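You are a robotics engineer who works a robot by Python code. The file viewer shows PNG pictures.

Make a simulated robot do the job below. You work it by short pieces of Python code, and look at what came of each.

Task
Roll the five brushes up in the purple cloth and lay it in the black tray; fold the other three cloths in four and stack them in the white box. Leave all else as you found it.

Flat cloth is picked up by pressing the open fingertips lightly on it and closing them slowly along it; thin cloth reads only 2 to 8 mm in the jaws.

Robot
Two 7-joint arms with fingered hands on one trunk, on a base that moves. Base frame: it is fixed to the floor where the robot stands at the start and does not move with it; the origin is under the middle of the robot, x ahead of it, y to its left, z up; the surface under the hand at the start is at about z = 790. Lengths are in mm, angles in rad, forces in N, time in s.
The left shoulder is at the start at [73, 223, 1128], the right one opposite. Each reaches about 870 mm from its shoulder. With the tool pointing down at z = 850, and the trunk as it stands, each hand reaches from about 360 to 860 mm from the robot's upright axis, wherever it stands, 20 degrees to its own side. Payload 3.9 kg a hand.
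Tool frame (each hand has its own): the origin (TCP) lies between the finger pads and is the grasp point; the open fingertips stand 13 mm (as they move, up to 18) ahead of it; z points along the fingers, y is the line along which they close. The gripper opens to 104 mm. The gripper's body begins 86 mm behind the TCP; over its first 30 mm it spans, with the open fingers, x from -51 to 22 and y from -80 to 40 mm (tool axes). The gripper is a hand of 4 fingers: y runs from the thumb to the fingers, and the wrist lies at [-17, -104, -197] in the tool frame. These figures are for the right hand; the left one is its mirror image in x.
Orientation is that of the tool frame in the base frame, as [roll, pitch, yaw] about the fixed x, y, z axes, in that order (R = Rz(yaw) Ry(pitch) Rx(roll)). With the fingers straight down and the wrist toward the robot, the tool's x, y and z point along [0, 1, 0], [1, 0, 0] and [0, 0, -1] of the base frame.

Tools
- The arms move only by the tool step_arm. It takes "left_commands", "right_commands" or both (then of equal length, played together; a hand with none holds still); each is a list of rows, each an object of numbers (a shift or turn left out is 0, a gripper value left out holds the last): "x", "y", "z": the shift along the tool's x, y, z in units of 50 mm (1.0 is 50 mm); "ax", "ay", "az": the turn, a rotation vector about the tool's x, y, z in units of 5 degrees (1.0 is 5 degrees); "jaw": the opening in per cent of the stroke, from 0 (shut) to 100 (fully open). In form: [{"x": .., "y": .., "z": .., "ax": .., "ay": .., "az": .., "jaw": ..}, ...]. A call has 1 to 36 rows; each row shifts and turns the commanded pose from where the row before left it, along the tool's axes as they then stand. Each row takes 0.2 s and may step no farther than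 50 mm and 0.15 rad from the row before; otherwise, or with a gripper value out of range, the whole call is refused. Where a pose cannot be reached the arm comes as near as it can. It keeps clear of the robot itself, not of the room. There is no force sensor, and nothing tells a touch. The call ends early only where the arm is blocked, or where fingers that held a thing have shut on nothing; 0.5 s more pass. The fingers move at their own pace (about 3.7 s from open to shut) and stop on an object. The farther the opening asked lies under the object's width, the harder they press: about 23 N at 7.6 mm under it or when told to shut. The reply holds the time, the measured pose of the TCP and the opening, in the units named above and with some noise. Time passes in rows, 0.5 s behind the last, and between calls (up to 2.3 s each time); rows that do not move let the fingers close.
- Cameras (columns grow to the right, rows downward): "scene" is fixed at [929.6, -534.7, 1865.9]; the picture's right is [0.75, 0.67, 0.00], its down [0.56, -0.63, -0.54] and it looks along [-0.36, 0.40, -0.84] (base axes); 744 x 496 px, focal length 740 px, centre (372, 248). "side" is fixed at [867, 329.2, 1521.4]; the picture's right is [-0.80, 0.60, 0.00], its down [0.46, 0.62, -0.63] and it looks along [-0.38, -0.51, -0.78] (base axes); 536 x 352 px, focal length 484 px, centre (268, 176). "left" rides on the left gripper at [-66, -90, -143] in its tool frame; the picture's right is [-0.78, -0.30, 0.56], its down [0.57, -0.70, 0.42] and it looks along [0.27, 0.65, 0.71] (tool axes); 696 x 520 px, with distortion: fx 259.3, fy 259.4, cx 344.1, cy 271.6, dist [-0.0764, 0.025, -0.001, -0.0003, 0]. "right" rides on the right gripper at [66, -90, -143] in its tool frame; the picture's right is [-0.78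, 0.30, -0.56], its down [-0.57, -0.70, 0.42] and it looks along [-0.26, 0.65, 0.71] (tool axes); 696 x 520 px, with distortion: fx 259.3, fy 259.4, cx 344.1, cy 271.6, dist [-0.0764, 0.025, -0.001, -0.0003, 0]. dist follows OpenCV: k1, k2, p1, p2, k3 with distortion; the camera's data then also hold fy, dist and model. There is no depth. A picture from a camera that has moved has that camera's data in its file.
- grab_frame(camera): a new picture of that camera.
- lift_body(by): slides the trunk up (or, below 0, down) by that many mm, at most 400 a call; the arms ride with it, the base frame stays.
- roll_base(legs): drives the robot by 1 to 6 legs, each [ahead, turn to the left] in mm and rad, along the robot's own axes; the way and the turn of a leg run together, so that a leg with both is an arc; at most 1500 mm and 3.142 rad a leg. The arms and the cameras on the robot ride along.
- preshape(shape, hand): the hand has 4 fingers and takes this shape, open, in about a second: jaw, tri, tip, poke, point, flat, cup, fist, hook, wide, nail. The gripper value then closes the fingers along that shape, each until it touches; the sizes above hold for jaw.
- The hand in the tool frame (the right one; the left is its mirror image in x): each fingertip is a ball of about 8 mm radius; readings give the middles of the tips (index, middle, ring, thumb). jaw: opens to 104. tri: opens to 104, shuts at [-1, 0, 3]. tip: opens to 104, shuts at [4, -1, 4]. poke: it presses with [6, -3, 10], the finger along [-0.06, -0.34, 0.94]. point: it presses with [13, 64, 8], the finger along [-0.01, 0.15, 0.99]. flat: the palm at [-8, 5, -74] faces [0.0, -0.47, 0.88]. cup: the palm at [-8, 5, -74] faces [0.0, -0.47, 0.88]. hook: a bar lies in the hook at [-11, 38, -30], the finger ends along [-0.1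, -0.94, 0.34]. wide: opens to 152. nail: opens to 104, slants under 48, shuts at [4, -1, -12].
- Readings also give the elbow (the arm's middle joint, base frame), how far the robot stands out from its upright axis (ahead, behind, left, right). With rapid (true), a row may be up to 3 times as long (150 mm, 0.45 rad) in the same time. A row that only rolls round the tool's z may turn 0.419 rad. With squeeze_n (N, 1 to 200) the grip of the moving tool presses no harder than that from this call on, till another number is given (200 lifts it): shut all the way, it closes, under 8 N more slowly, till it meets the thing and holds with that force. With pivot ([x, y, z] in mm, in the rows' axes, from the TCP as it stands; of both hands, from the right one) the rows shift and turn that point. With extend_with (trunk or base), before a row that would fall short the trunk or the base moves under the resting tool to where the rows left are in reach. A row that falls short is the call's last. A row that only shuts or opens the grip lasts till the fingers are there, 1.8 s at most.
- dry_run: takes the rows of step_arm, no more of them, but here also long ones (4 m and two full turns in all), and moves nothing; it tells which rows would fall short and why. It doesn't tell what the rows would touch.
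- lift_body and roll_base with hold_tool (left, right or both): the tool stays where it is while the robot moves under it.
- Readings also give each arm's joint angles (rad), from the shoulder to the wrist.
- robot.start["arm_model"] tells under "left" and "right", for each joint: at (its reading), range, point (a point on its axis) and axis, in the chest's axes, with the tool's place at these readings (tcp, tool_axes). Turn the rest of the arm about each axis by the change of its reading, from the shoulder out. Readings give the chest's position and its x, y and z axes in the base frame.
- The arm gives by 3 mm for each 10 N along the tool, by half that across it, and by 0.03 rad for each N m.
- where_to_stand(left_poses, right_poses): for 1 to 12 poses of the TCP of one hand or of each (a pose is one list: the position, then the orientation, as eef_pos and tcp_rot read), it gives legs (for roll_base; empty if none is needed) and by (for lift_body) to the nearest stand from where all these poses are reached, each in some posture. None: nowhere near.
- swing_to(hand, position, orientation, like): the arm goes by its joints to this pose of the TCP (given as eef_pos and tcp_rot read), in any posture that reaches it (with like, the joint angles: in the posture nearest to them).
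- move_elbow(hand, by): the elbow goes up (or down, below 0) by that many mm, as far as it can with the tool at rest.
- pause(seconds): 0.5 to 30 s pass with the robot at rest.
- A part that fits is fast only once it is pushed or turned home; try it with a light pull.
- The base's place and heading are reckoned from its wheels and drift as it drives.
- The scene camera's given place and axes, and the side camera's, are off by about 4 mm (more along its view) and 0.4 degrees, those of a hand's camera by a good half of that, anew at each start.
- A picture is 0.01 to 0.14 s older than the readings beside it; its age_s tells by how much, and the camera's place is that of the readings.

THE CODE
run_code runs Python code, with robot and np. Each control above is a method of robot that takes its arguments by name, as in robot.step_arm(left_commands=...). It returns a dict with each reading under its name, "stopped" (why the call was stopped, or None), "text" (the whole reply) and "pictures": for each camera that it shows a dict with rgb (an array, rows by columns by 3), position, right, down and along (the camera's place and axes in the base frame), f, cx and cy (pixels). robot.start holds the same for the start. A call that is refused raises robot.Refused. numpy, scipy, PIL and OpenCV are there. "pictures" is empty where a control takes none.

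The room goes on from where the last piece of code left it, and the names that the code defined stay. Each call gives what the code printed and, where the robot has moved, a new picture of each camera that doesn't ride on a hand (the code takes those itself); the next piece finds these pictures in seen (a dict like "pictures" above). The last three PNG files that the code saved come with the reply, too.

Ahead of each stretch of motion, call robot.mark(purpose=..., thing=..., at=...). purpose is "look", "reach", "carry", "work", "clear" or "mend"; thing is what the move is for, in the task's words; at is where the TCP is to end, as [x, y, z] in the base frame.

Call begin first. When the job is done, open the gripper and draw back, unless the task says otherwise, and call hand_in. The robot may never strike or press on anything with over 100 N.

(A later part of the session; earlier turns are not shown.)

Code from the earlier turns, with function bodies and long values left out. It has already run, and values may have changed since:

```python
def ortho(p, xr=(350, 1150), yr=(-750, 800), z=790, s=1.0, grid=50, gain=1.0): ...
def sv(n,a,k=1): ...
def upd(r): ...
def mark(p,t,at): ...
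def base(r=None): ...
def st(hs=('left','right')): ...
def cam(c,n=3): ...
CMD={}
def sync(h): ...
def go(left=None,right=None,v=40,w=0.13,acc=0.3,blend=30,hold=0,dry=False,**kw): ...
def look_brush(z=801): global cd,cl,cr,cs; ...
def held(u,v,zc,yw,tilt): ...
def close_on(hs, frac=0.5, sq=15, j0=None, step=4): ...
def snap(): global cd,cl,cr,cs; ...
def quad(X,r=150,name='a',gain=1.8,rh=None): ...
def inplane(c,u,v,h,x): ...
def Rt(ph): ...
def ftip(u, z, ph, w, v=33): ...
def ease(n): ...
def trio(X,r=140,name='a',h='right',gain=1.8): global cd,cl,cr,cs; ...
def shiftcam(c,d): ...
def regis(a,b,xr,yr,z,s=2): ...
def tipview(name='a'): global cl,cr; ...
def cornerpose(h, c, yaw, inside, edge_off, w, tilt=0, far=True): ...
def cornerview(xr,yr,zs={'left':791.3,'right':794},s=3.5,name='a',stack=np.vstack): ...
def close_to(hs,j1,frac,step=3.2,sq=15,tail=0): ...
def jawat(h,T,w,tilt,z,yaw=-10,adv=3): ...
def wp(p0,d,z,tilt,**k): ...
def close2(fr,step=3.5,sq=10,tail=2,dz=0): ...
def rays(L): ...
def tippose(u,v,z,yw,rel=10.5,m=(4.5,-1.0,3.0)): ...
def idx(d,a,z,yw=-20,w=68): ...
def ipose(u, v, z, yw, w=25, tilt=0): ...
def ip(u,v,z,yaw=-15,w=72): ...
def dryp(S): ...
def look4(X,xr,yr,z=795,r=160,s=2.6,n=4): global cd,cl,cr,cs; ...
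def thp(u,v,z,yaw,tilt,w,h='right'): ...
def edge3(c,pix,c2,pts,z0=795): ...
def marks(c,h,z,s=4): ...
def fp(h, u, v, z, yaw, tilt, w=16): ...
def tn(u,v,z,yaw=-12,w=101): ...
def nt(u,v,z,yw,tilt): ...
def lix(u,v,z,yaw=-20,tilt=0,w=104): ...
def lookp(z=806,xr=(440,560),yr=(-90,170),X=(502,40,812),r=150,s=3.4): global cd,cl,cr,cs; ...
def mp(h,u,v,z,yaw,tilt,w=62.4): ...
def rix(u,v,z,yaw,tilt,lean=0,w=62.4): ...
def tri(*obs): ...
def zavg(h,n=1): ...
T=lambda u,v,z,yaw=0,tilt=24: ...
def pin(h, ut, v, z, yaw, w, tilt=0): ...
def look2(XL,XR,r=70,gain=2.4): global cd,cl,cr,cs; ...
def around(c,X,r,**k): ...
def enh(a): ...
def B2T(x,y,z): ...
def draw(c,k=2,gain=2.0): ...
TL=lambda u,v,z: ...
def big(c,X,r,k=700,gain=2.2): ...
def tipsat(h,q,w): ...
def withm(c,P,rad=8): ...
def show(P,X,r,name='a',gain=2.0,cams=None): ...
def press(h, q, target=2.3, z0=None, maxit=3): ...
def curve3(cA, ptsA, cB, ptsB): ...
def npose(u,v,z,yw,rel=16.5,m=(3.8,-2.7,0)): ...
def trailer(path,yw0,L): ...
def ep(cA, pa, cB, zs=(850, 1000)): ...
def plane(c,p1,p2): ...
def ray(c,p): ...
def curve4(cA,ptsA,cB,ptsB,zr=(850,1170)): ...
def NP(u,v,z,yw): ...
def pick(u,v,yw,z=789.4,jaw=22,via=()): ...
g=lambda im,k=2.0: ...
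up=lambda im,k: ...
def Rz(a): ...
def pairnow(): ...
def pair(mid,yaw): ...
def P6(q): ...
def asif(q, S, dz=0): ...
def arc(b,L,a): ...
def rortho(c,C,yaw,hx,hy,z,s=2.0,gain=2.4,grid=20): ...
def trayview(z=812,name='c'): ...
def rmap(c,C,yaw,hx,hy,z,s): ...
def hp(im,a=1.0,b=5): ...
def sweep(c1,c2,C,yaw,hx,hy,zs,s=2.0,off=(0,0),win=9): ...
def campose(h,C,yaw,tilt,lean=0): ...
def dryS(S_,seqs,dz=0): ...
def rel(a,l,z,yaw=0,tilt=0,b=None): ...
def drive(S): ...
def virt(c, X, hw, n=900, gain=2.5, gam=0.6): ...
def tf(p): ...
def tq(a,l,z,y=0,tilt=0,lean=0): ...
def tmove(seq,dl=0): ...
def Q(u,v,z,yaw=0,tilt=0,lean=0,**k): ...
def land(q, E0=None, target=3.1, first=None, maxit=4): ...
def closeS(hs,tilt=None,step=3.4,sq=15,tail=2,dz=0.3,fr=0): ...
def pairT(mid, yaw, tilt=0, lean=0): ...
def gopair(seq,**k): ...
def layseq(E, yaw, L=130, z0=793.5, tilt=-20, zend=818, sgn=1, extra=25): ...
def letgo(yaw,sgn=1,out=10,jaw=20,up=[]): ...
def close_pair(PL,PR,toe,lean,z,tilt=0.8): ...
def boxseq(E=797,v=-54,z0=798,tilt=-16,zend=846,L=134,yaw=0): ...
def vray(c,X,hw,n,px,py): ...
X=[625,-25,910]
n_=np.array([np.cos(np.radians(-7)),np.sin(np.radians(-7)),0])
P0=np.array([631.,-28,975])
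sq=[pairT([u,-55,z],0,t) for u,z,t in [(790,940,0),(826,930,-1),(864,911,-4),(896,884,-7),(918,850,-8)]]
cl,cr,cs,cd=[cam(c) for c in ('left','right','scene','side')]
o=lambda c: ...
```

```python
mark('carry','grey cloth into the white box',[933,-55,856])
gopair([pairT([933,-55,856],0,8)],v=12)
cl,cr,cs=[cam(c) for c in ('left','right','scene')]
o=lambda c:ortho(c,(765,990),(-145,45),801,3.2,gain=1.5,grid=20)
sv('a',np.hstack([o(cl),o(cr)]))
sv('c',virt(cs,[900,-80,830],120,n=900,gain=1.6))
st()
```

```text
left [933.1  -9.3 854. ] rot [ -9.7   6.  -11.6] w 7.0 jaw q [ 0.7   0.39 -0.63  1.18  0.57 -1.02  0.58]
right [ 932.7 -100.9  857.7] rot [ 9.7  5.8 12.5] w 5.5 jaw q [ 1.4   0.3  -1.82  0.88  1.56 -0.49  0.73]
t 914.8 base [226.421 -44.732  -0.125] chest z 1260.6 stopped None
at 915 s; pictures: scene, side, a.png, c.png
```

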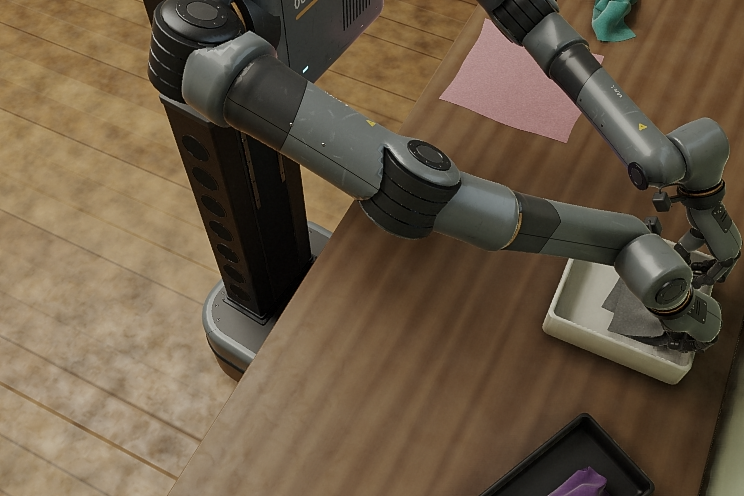

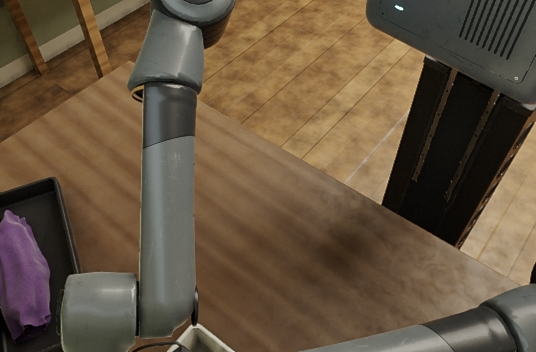

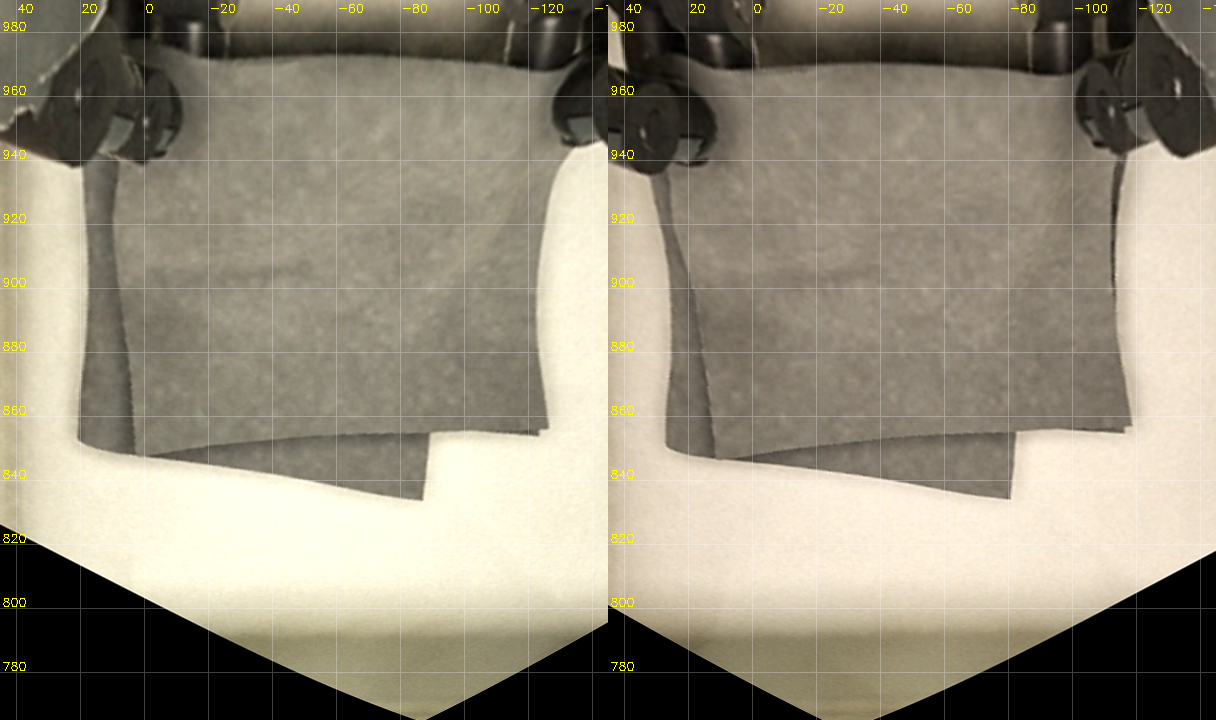

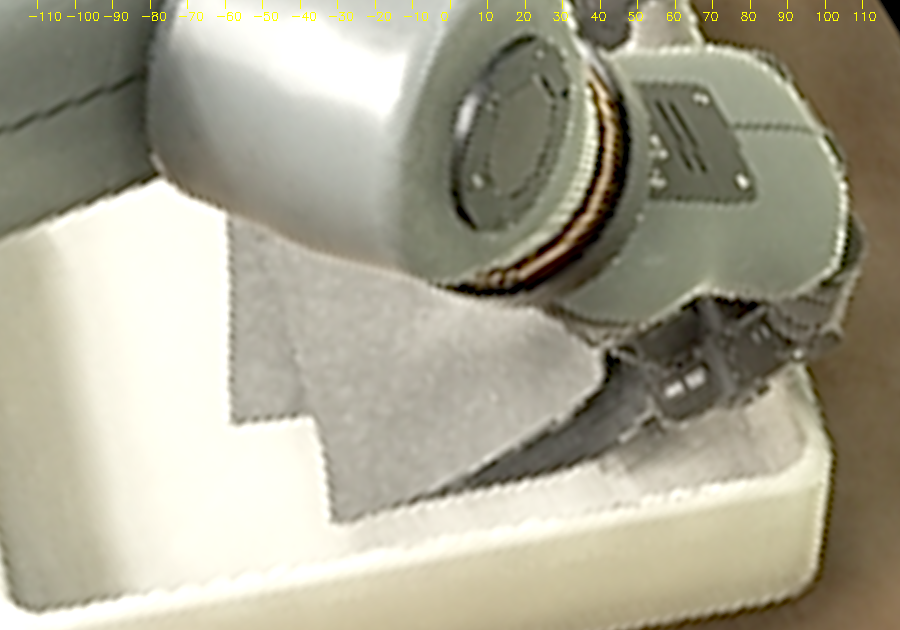

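```python
mark('mend','grey cloth: slid too near the far wall, lay it in the middle of the box',[900,-55,838])
sq=[pairT([u,-55,z],0,t) for u,z,t in [(885,920,2),(835,950,4),(784,946,4),(800,928,3),(836,909,0),(870,880,-2),(900,838,-4)]]
for i in range(3,7):
    for q in sq[i]: q['v']=16
gopair(sq,v=24,blend=16)
st()
cl,cr,cs,cd=[cam(c) for c in ('left','right','scene','side')]
o=lambda c:ortho(c,(765,960),(-145,45),801,3.6,gain=1.5,grid=20)
sv('a',np.hstack([o(cl),o(cr)]))
sv('c',virt(cs,[860,-80,815],120,n=900,gain=1.6))
```

```text
left [899.7  -9.2 836.4] rot [-10.5   9.7 -11.8] w 6.8 jaw q [ 0.63  0.4  -0.64  1.25  0.58 -1.07  0.61]
right [ 900.4 -101.   839.5] rot [10.6  9.3 12.7] w 5.5 jaw q [ 1.39  0.35 -1.87  1.01  1.52 -0.49  0.82]
t 919.4 base [226.421 -44.732  -0.125] chest z 1263.3 stopped None
at 919 s; pictures: scene, side, a.png, c.png
```

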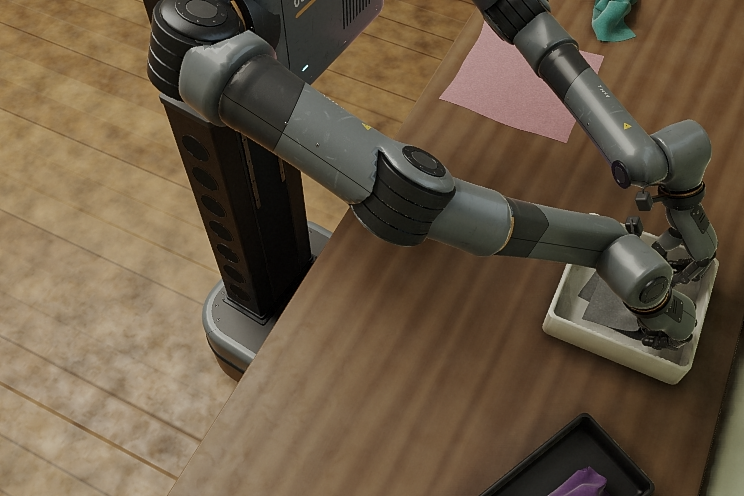

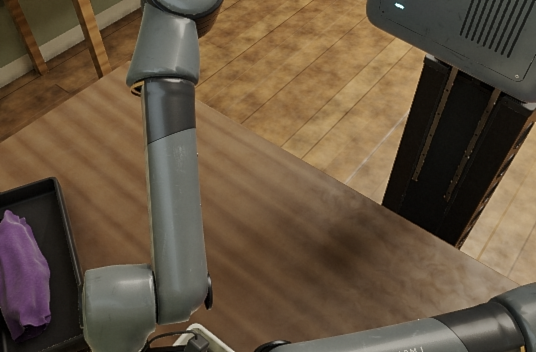

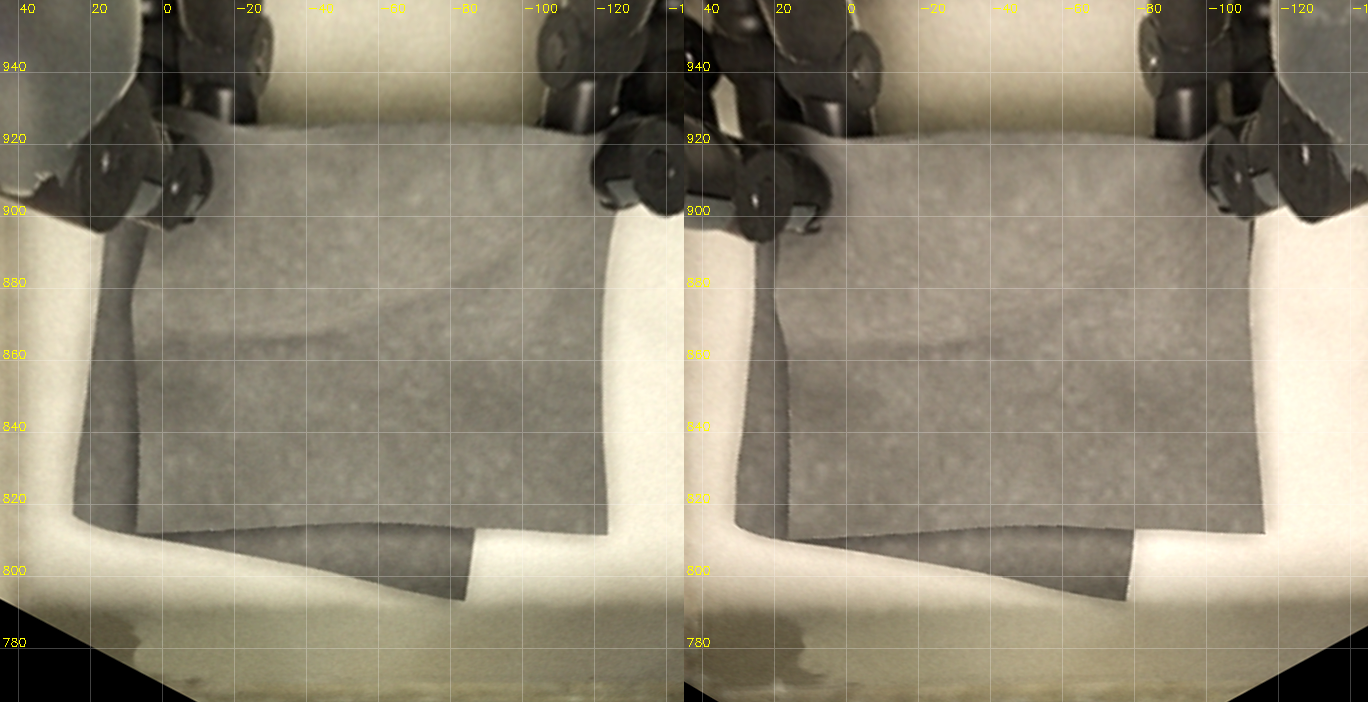

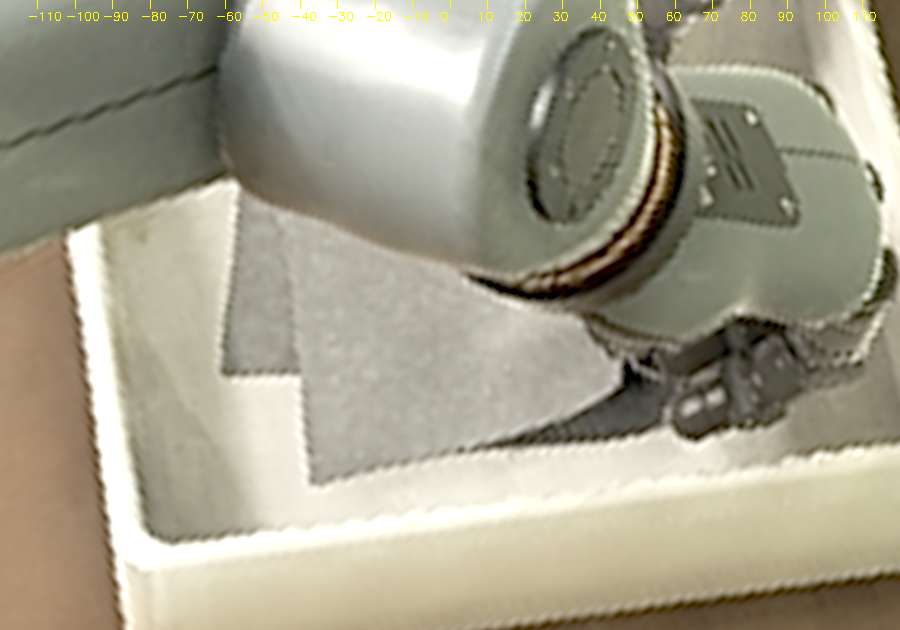

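```python
mark('clear','grey cloth in the white box',[880,-55,950])
letgo(0,out=7,jaw=20,up=[(Q(875,20,950,-8,0,-6),Q(875,-130,950,8,0,6))])
st()
cl,cr,cs,cd=[cam(c) for c in ('left','right','scene','side')]
o=lambda c:ortho(c,(750,990),(-170,60),803,3,gain=1.4,grid=20)
sv('a',np.hstack([o(cl),o(cr)]))
sv('c',virt(cs,[860,-60,815],130,n=900,gain=1.5))
```

```text
left [875.5  19.5 949.3] rot [-6.   0.1 -8. ] w 22.0 jaw q [ 0.51  0.56 -0.57  1.75  0.41 -1.28  0.78]
right [ 875.3 -129.7  950.5] rot [6.  0.1 8. ] w 18.5 jaw q [ 1.62  0.72 -1.98  1.61  0.91 -0.55  1.53]
t 922.8 base [226.421 -44.732  -0.125] chest z 1261.4 stopped None
at 923 s; pictures: scene, side, a.png, c.png
```

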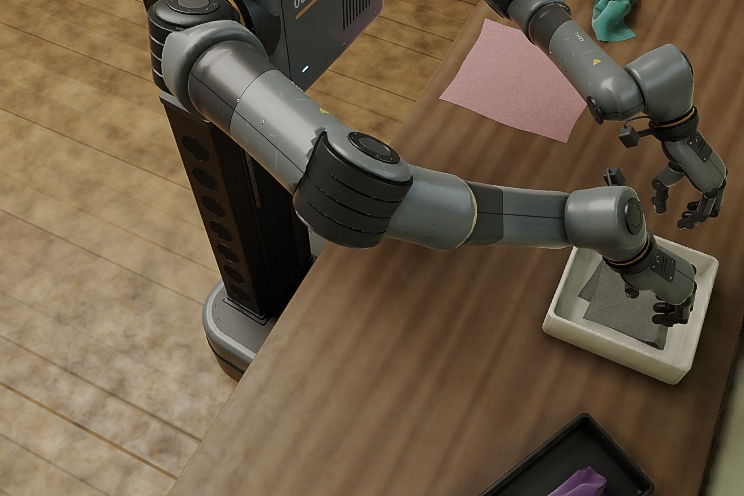

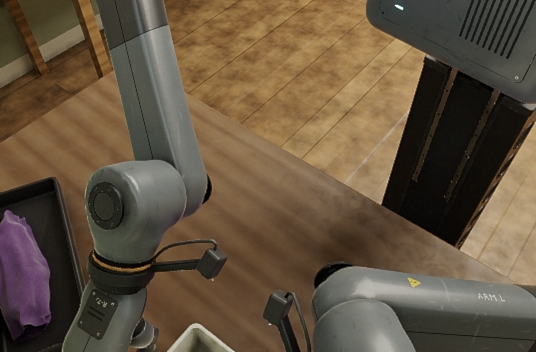

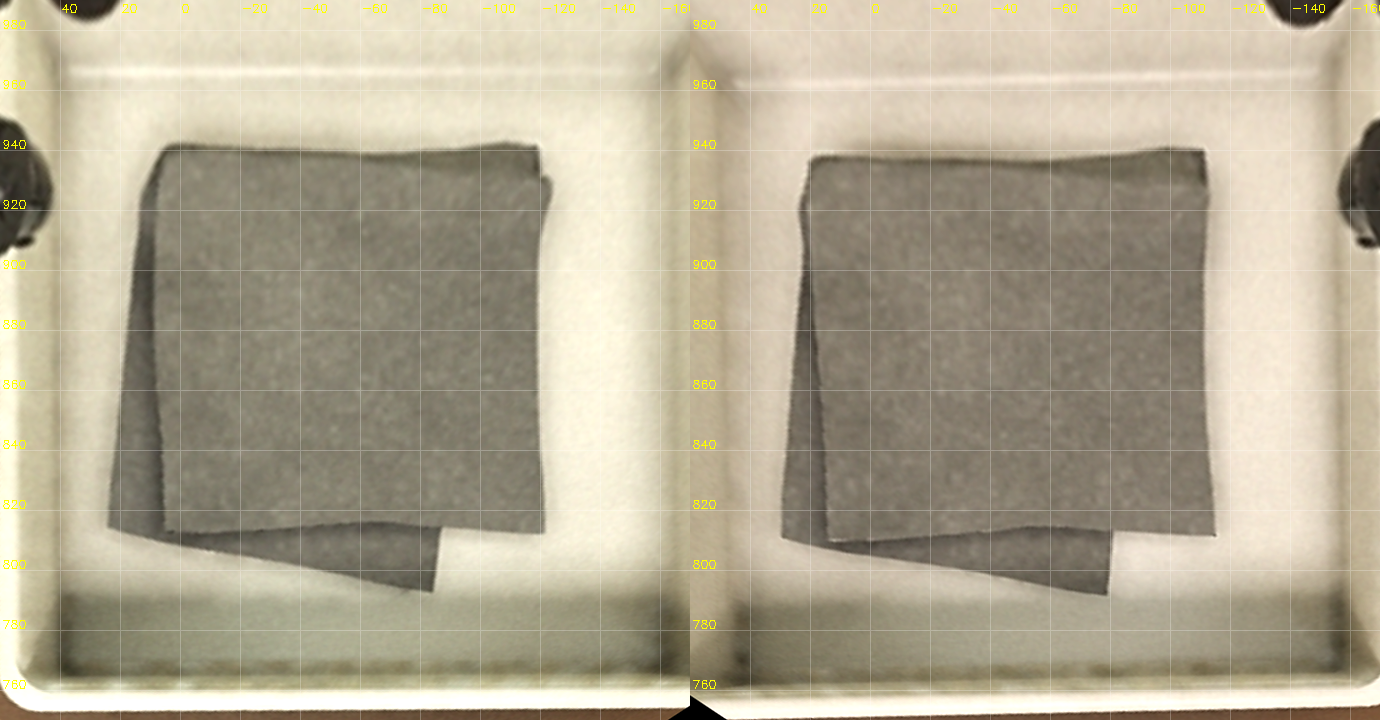

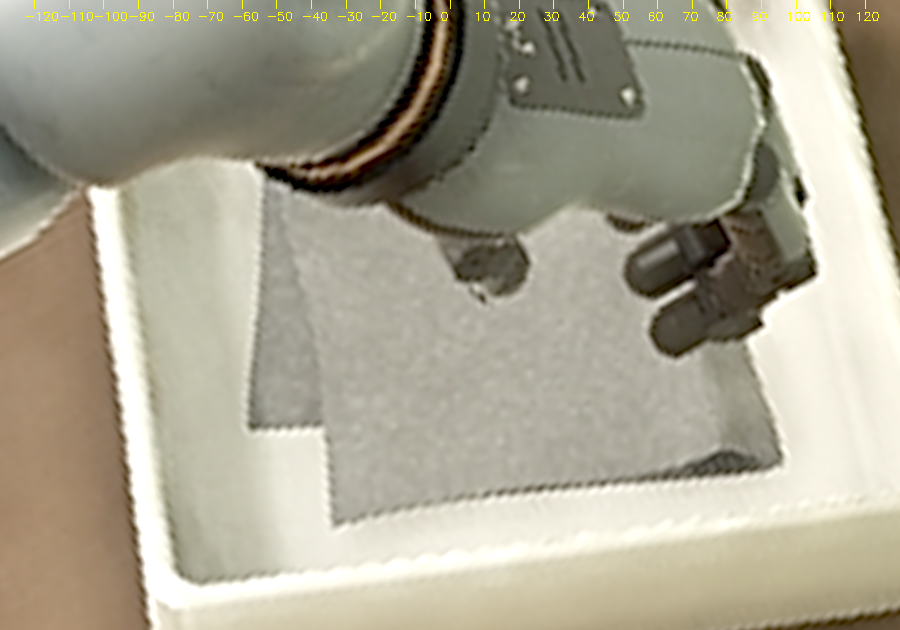

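```python
b=base(); PC=np.array([538.,363.])
def wide(C,yaw,z,half=112,tilt=0.6,toe=0,lean=0):
    l=np.array([-np.sin(np.radians(yaw)),np.cos(np.radians(yaw))]); C=np.array(C[:2],float)
    return Q(*(C+l*half),z,yaw-toe,tilt,-lean),Q(*(C-l*half),z,yaw+toe,tilt,lean)
def fv(yaw): return np.array([np.cos(np.radians(yaw)),np.sin(np.radians(yaw))])
for hd in (40,50,60):
  S=np.array([b[0],b[1],np.radians(hd)])
  for y1,y2 in ((90,0),(0,90)):
    f=fv(y1)
    sq=[wide(PC,y1,900),wide(PC,y1,804),wide(PC,y1,945),wide(PC-f*98,y1,930),wide(PC+f*60,y1,818,tilt=-20),wide(PC+f*60,y1,880,tilt=-10),
        wide(PC,y2,880,47,2,12,8),wide(PC,y2,805,47,2,12,8),wide(PC,y2,980,47,2,12,8)]
    print(hd,y1,y2,end=' '); d=dryS(S,{'left':[s[0] for s in sq],'right':[s[1] for s in sq]})
```

```text
40 90 0 every row is in reach
40 0 90 every row is in reach
50 90 0 every row is in reach
50 0 90 every row is in reach
60 90 0 every row is in reach
60 0 90 right hand would fall short: row 4 (row 4: joint 6, 7 at its end (1 is at the shoulder); short by 19.0 mm and 0.0 rad; another posture of the arm reaches the last pose; with extend_with the robot looks for a place from which the rows are in reach)
at 923 s; pictures: scene, side
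```

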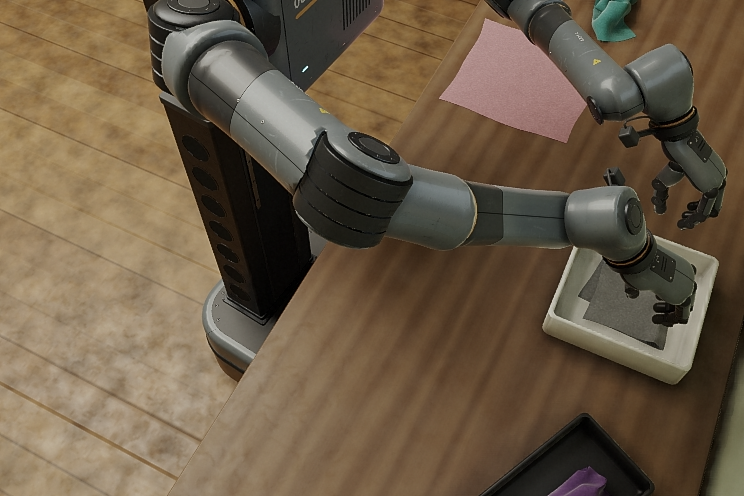

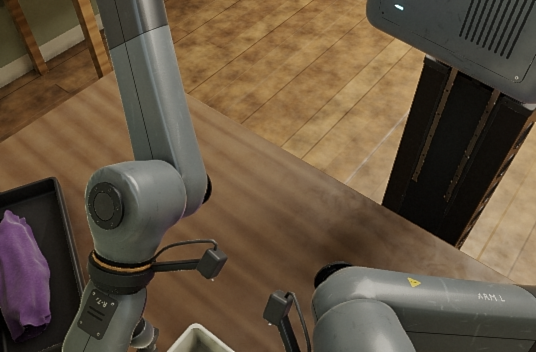

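```python
mark('reach','pink cloth, middles of two opposite edges',[540,360,875])
r=upd(robot.roll_base(legs=[[0.,float(np.radians(47)-base()[2])]])); print(r['stopped'])
for h in ('left','right'): CMD[h]=sync(h)
st()
cl,cr,cs,cd=[cam(c,4) for c in ('left','right','scene','side')]
o=lambda c:ortho(c,(380,720),(190,530),793.5,2,gain=1.2,grid=20)
sv('a',np.hstack([o(cl),o(cr)]))
o=lambda c:ortho(c,(500,820),(500,830),800,2,gain=1.5,grid=20)
sv('b',np.hstack([o(cl),o(cr)]))
sv('c',np.hstack([g(cl['rgb'],1.2),g(cr['rgb'],1.2)]))
```

```text
None
left [550.2 522.9 949.2] rot [-6.   0.2 46.5] w 22.0 jaw q [ 0.51  0.56 -0.57  1.75  0.41 -1.28  0.78]
right [671.9 436.7 949.7] rot [ 6.   0.1 62.5] w 18.5 jaw q [ 1.62  0.72 -1.98  1.61  0.9  -0.55  1.53]
t 925.7 base [221.624 -44.456   0.832] chest z 1261.4 stopped None
at 926 s; pictures: scene, side, a.png, b.png, c.png
```

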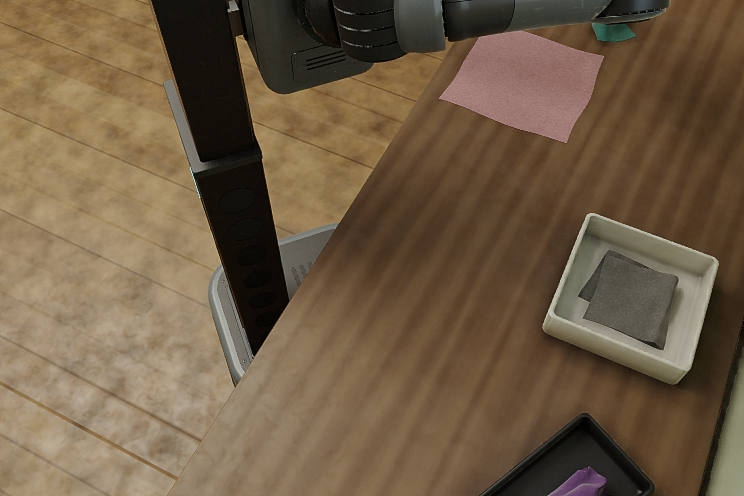

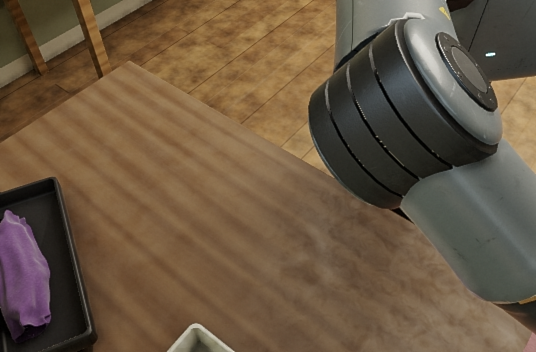

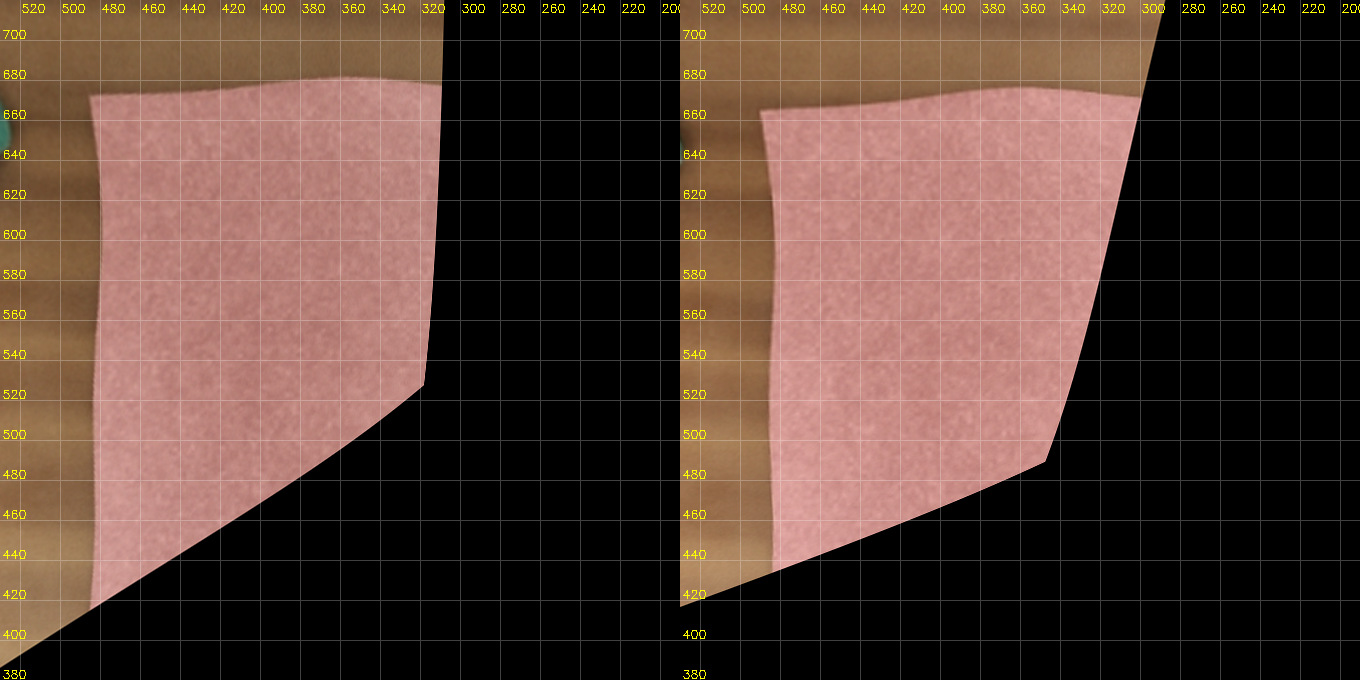

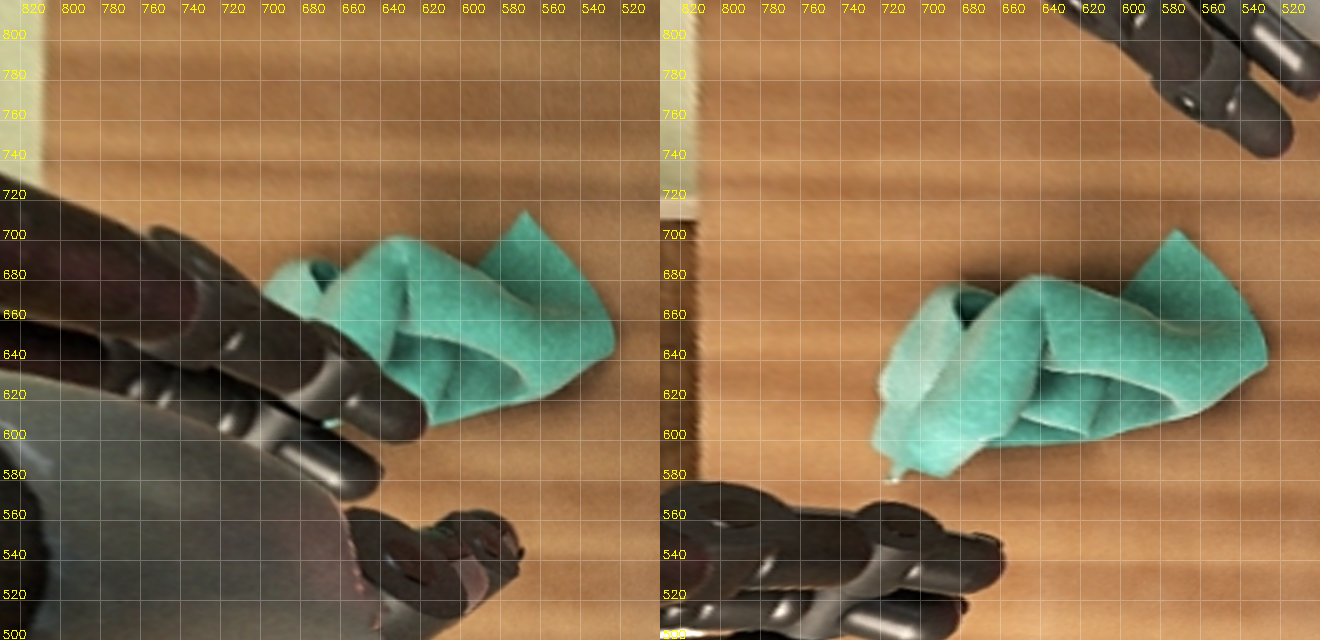

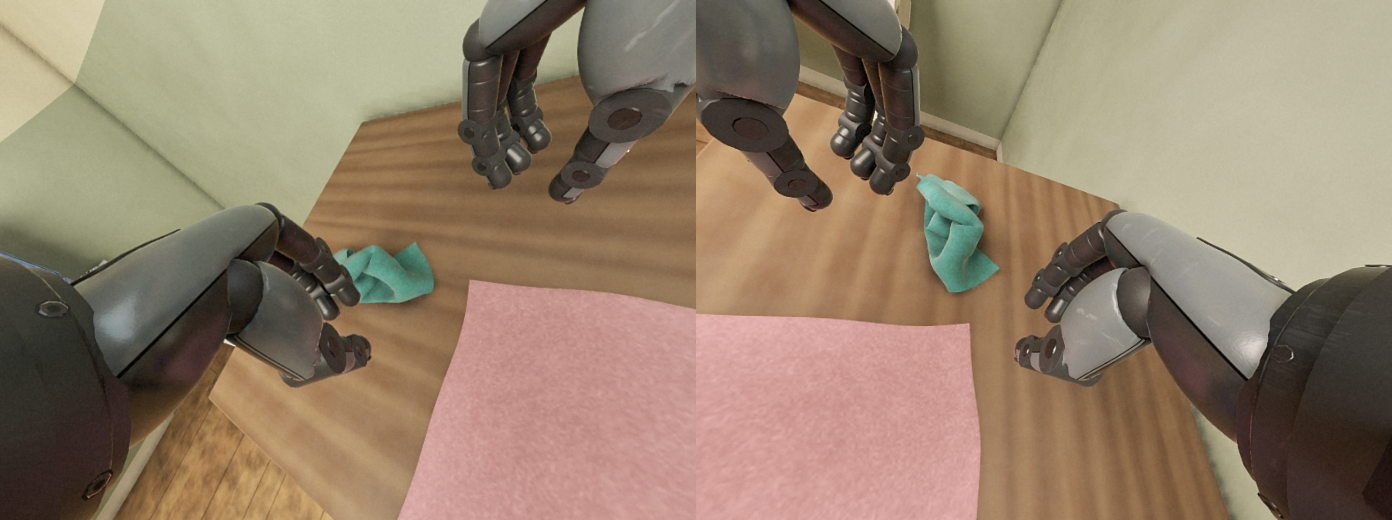

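```python
GR0=(dict(cl),dict(cr))
go(left=[Q(432,356,878,90,0.6,jaw=46)],right=[Q(659,356,878,90,0.6,jaw=46)],v=34)
st()
cl,cr,cs,cd=[cam(c,4) for c in ('left','right','scene','side')]
o=lambda c:ortho(c,(380,720),(190,530),793.5,2,gain=1.2,grid=20)
sv('a',np.hstack([o(cl),o(cr)]))
sv('b',o(cs))
```

```text
left [432.  355.4 877.7] rot [-0.1 -0.7 90.2] w 47.3 jaw q [ 0.1   0.36 -0.88  2.04 -0.37 -1.86  1.57]
right [659.  355.9 877.2] rot [ 0.  -0.7 89.9] w 44.4 jaw q [ 1.47  0.87 -2.05  1.72  0.54 -0.28  1.29]
t 928.2 base [221.624 -44.456   0.832] chest z 1261.3 stopped None
at 928 s; pictures: scene, side, a.png, b.png
```

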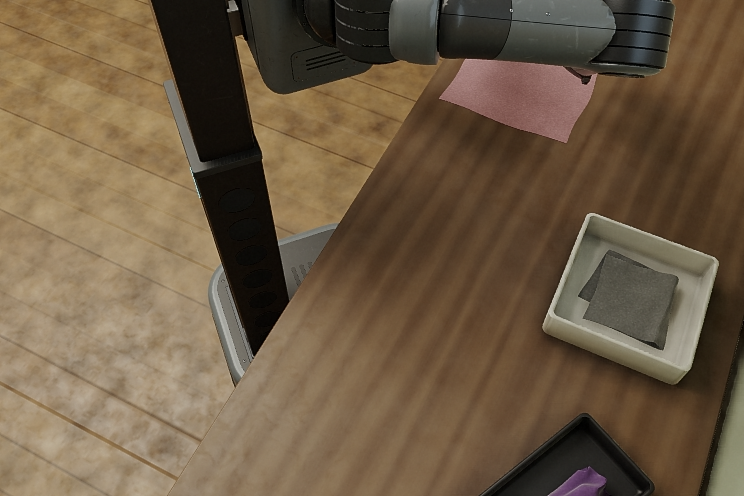

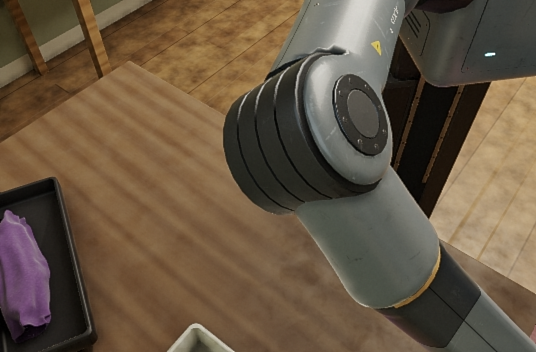

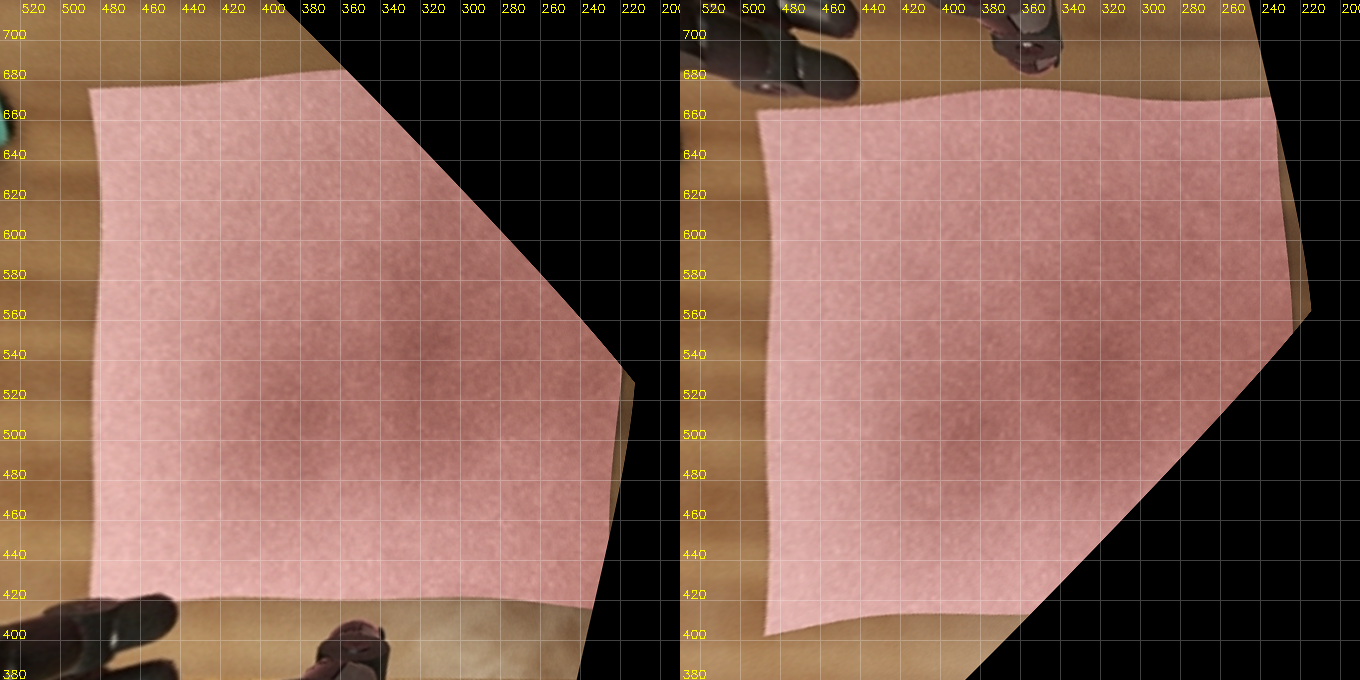

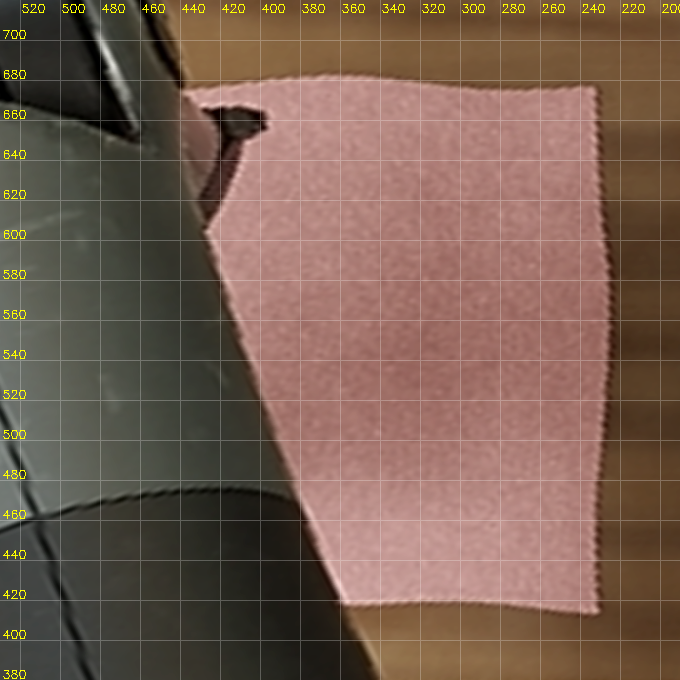

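```python
mark('work','pink cloth: pinch the middles of two edges',[548,358,802])
land({'left':Q(438,356,802.5,90,0.6),'right':Q(658,360,803.6,90,0.6)},target=3.1)
closeS(('left','right'),tilt=0.6)
st()
cl,cr,cs,cd=[cam(c,3) for c in ('left','right','scene','side')]
o=lambda c:ortho(c,(380,720),(190,530),793.5,2,gain=1.2,grid=20)
sv('a',np.hstack([o(cl),o(cr)]))
sv('b',np.hstack([g(cl['rgb'],1.2),g(cr['rgb'],1.2)]))
```

```text
{'left': (np.float64(802.5), np.float64(1.4)), 'right': (np.float64(803.6), np.float64(2.3))}
{'left': (np.float64(800.8), np.float64(2.7)), 'right': (np.float64(802.8), np.float64(3.0))}
left [437.6 355.8 802. ] rot [ 0.  -1.2 90.1] w 10.1 jaw q [ 0.08  0.36 -0.93  1.83 -0.39 -1.67  1.69]
right [658.2 359.8 803.3] rot [ 0.2 -1.1 89.8] w 9.5 jaw q [ 1.23  0.75 -1.94  1.5   0.41 -0.26  1.27]
t 936.4 base [221.624 -44.456   0.832] chest z 1261.6 stopped None
at 936 s; pictures: scene, side, a.png, b.png
```

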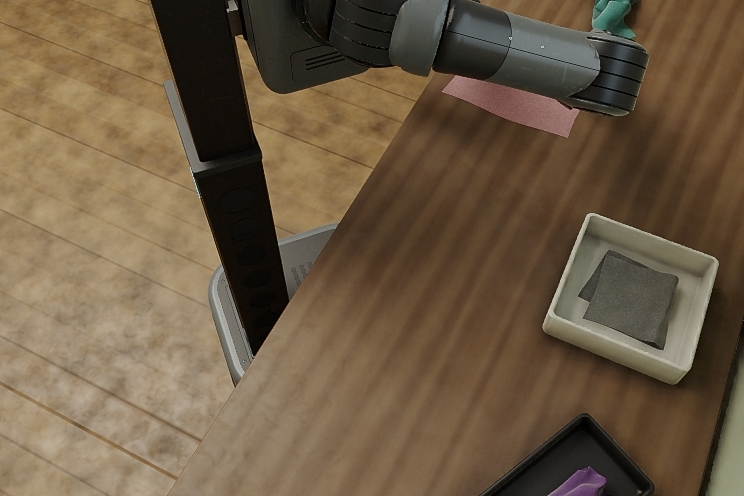

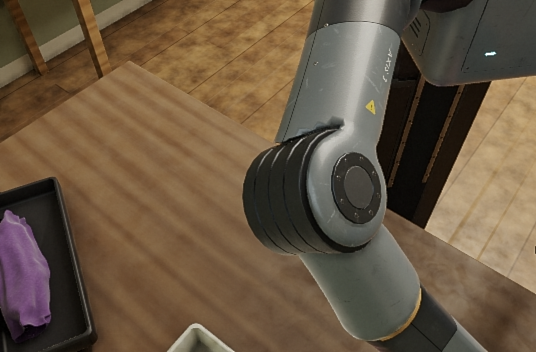

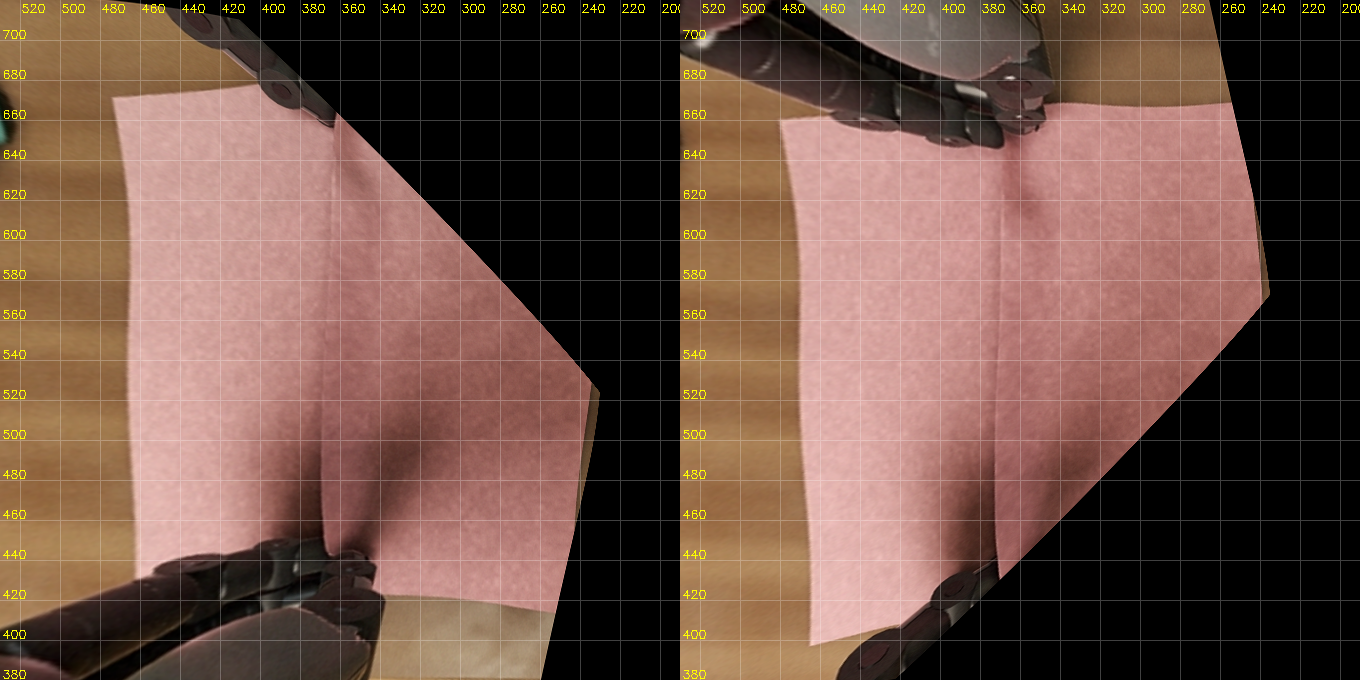

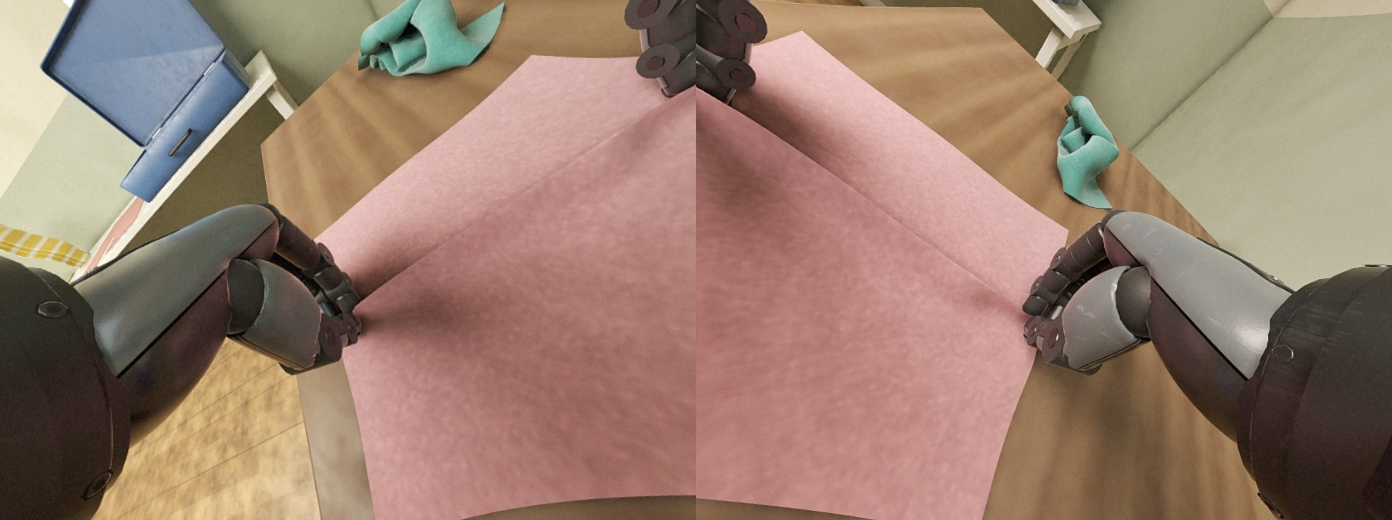

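```python
mark('work','pink cloth: first fold',[548,450,818])
m,y=pairnow(); print(m,y)
gopair([pair([548,356,870],y),pair([548,340,925],y),pair([548,300,942],y)],v=20,blend=25)
st()
cl,cr,cs,cd=[cam(c,3) for c in ('left','right','scene','side')]
sv('b',np.hstack([g(cl['rgb'],1.2),g(cr['rgb'],1.2)]))
sv('c',virt(cs,[548,300,860],190,n=900,gain=1.3))
```

```text
[548.  358.  802.1] 91.04162667600998
left [437.6 297.2 940.1] rot [-0.1 -1.2 90.2] w 4.8 jaw q [ 0.02  0.11 -0.92  2.11 -0.65 -2.01  1.37]
right [658.1 302.  942.8] rot [ 0.  -1.2 89.9] w 9.0 jaw q [ 1.64  1.12 -2.14  2.02  0.55 -0.31  1.28]
t 939.0 base [221.624 -44.456   0.832] chest z 1261.3 stopped None
at 940 s; pictures: scene, side, b.png, c.png
```

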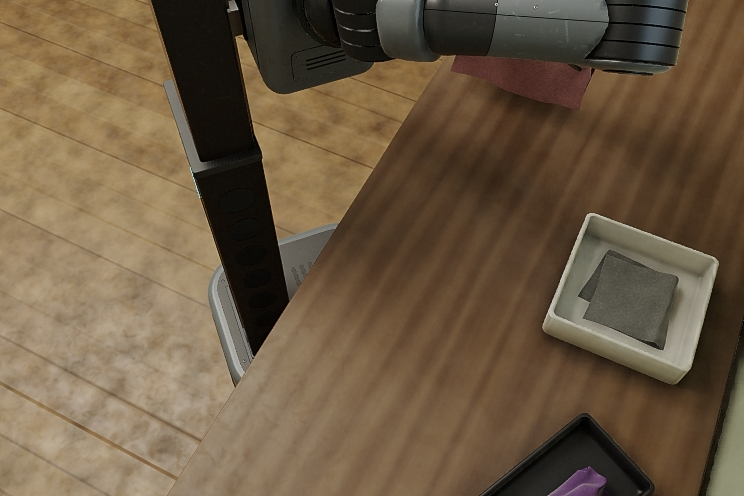

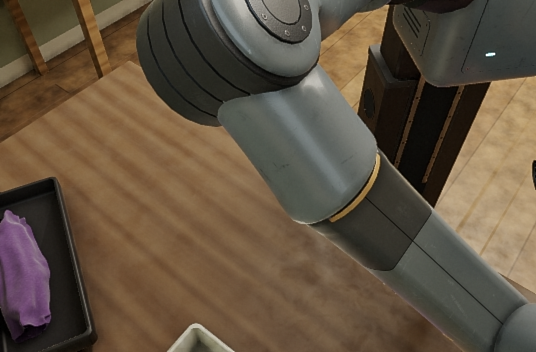

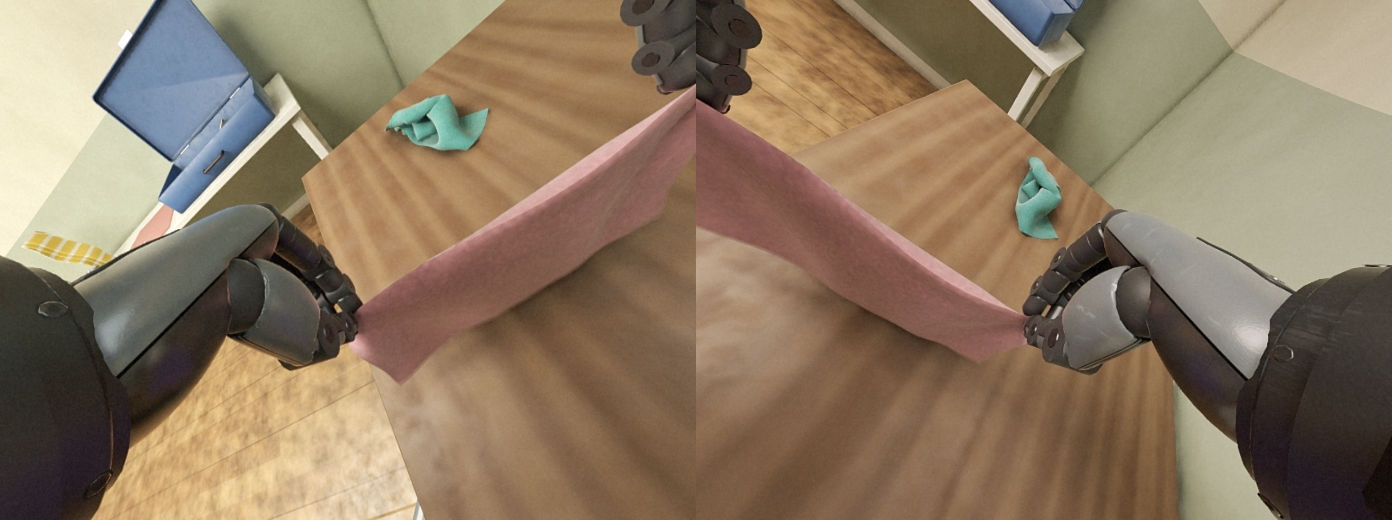

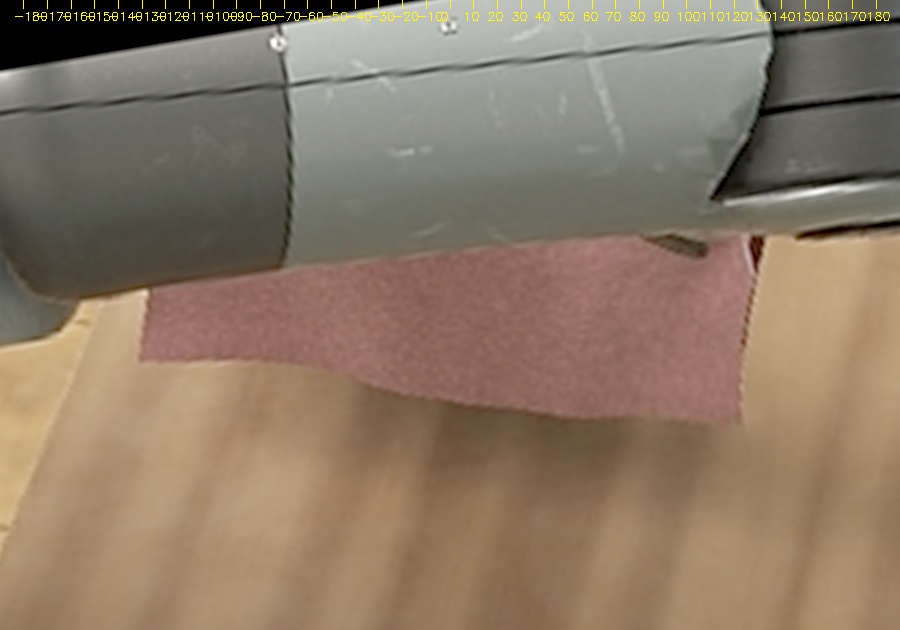

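```python
sq=layseq([548,332],91)
for s in sq: print(((s[0]['p']+s[1]['p'])/2).round(0))
gopair(sq,v=18,blend=25)
st()
cl,cr,cs,cd=[cam(c,3) for c in ('left','right','scene','side')]
o=lambda c:ortho(c,(380,720),(260,530),794.5,2,gain=1.2,grid=20)
sv('a',np.hstack([o(cl),o(cr),o(cs)]))
```

```text
[549. 299. 926.]
[548. 331. 910.]
[547. 373. 875.]
[546. 421. 838.]
[546. 453. 818.]
left [435.9 451.2 816.4] rot [-0.5 18.9 89.6] w 4.4 jaw q [ 0.15  0.23 -0.44  1.73 -0.02 -1.65  1.21]
right [656.3 454.6 818.6] rot [-0.5 18.9 89.8] w 9.0 jaw q [ 1.4   0.13 -1.88  0.69  1.88 -0.73  0.05]
t 943.9 base [221.624 -44.456   0.832] chest z 1259.4 stopped None
at 944 s; pictures: scene, side, a.png
```

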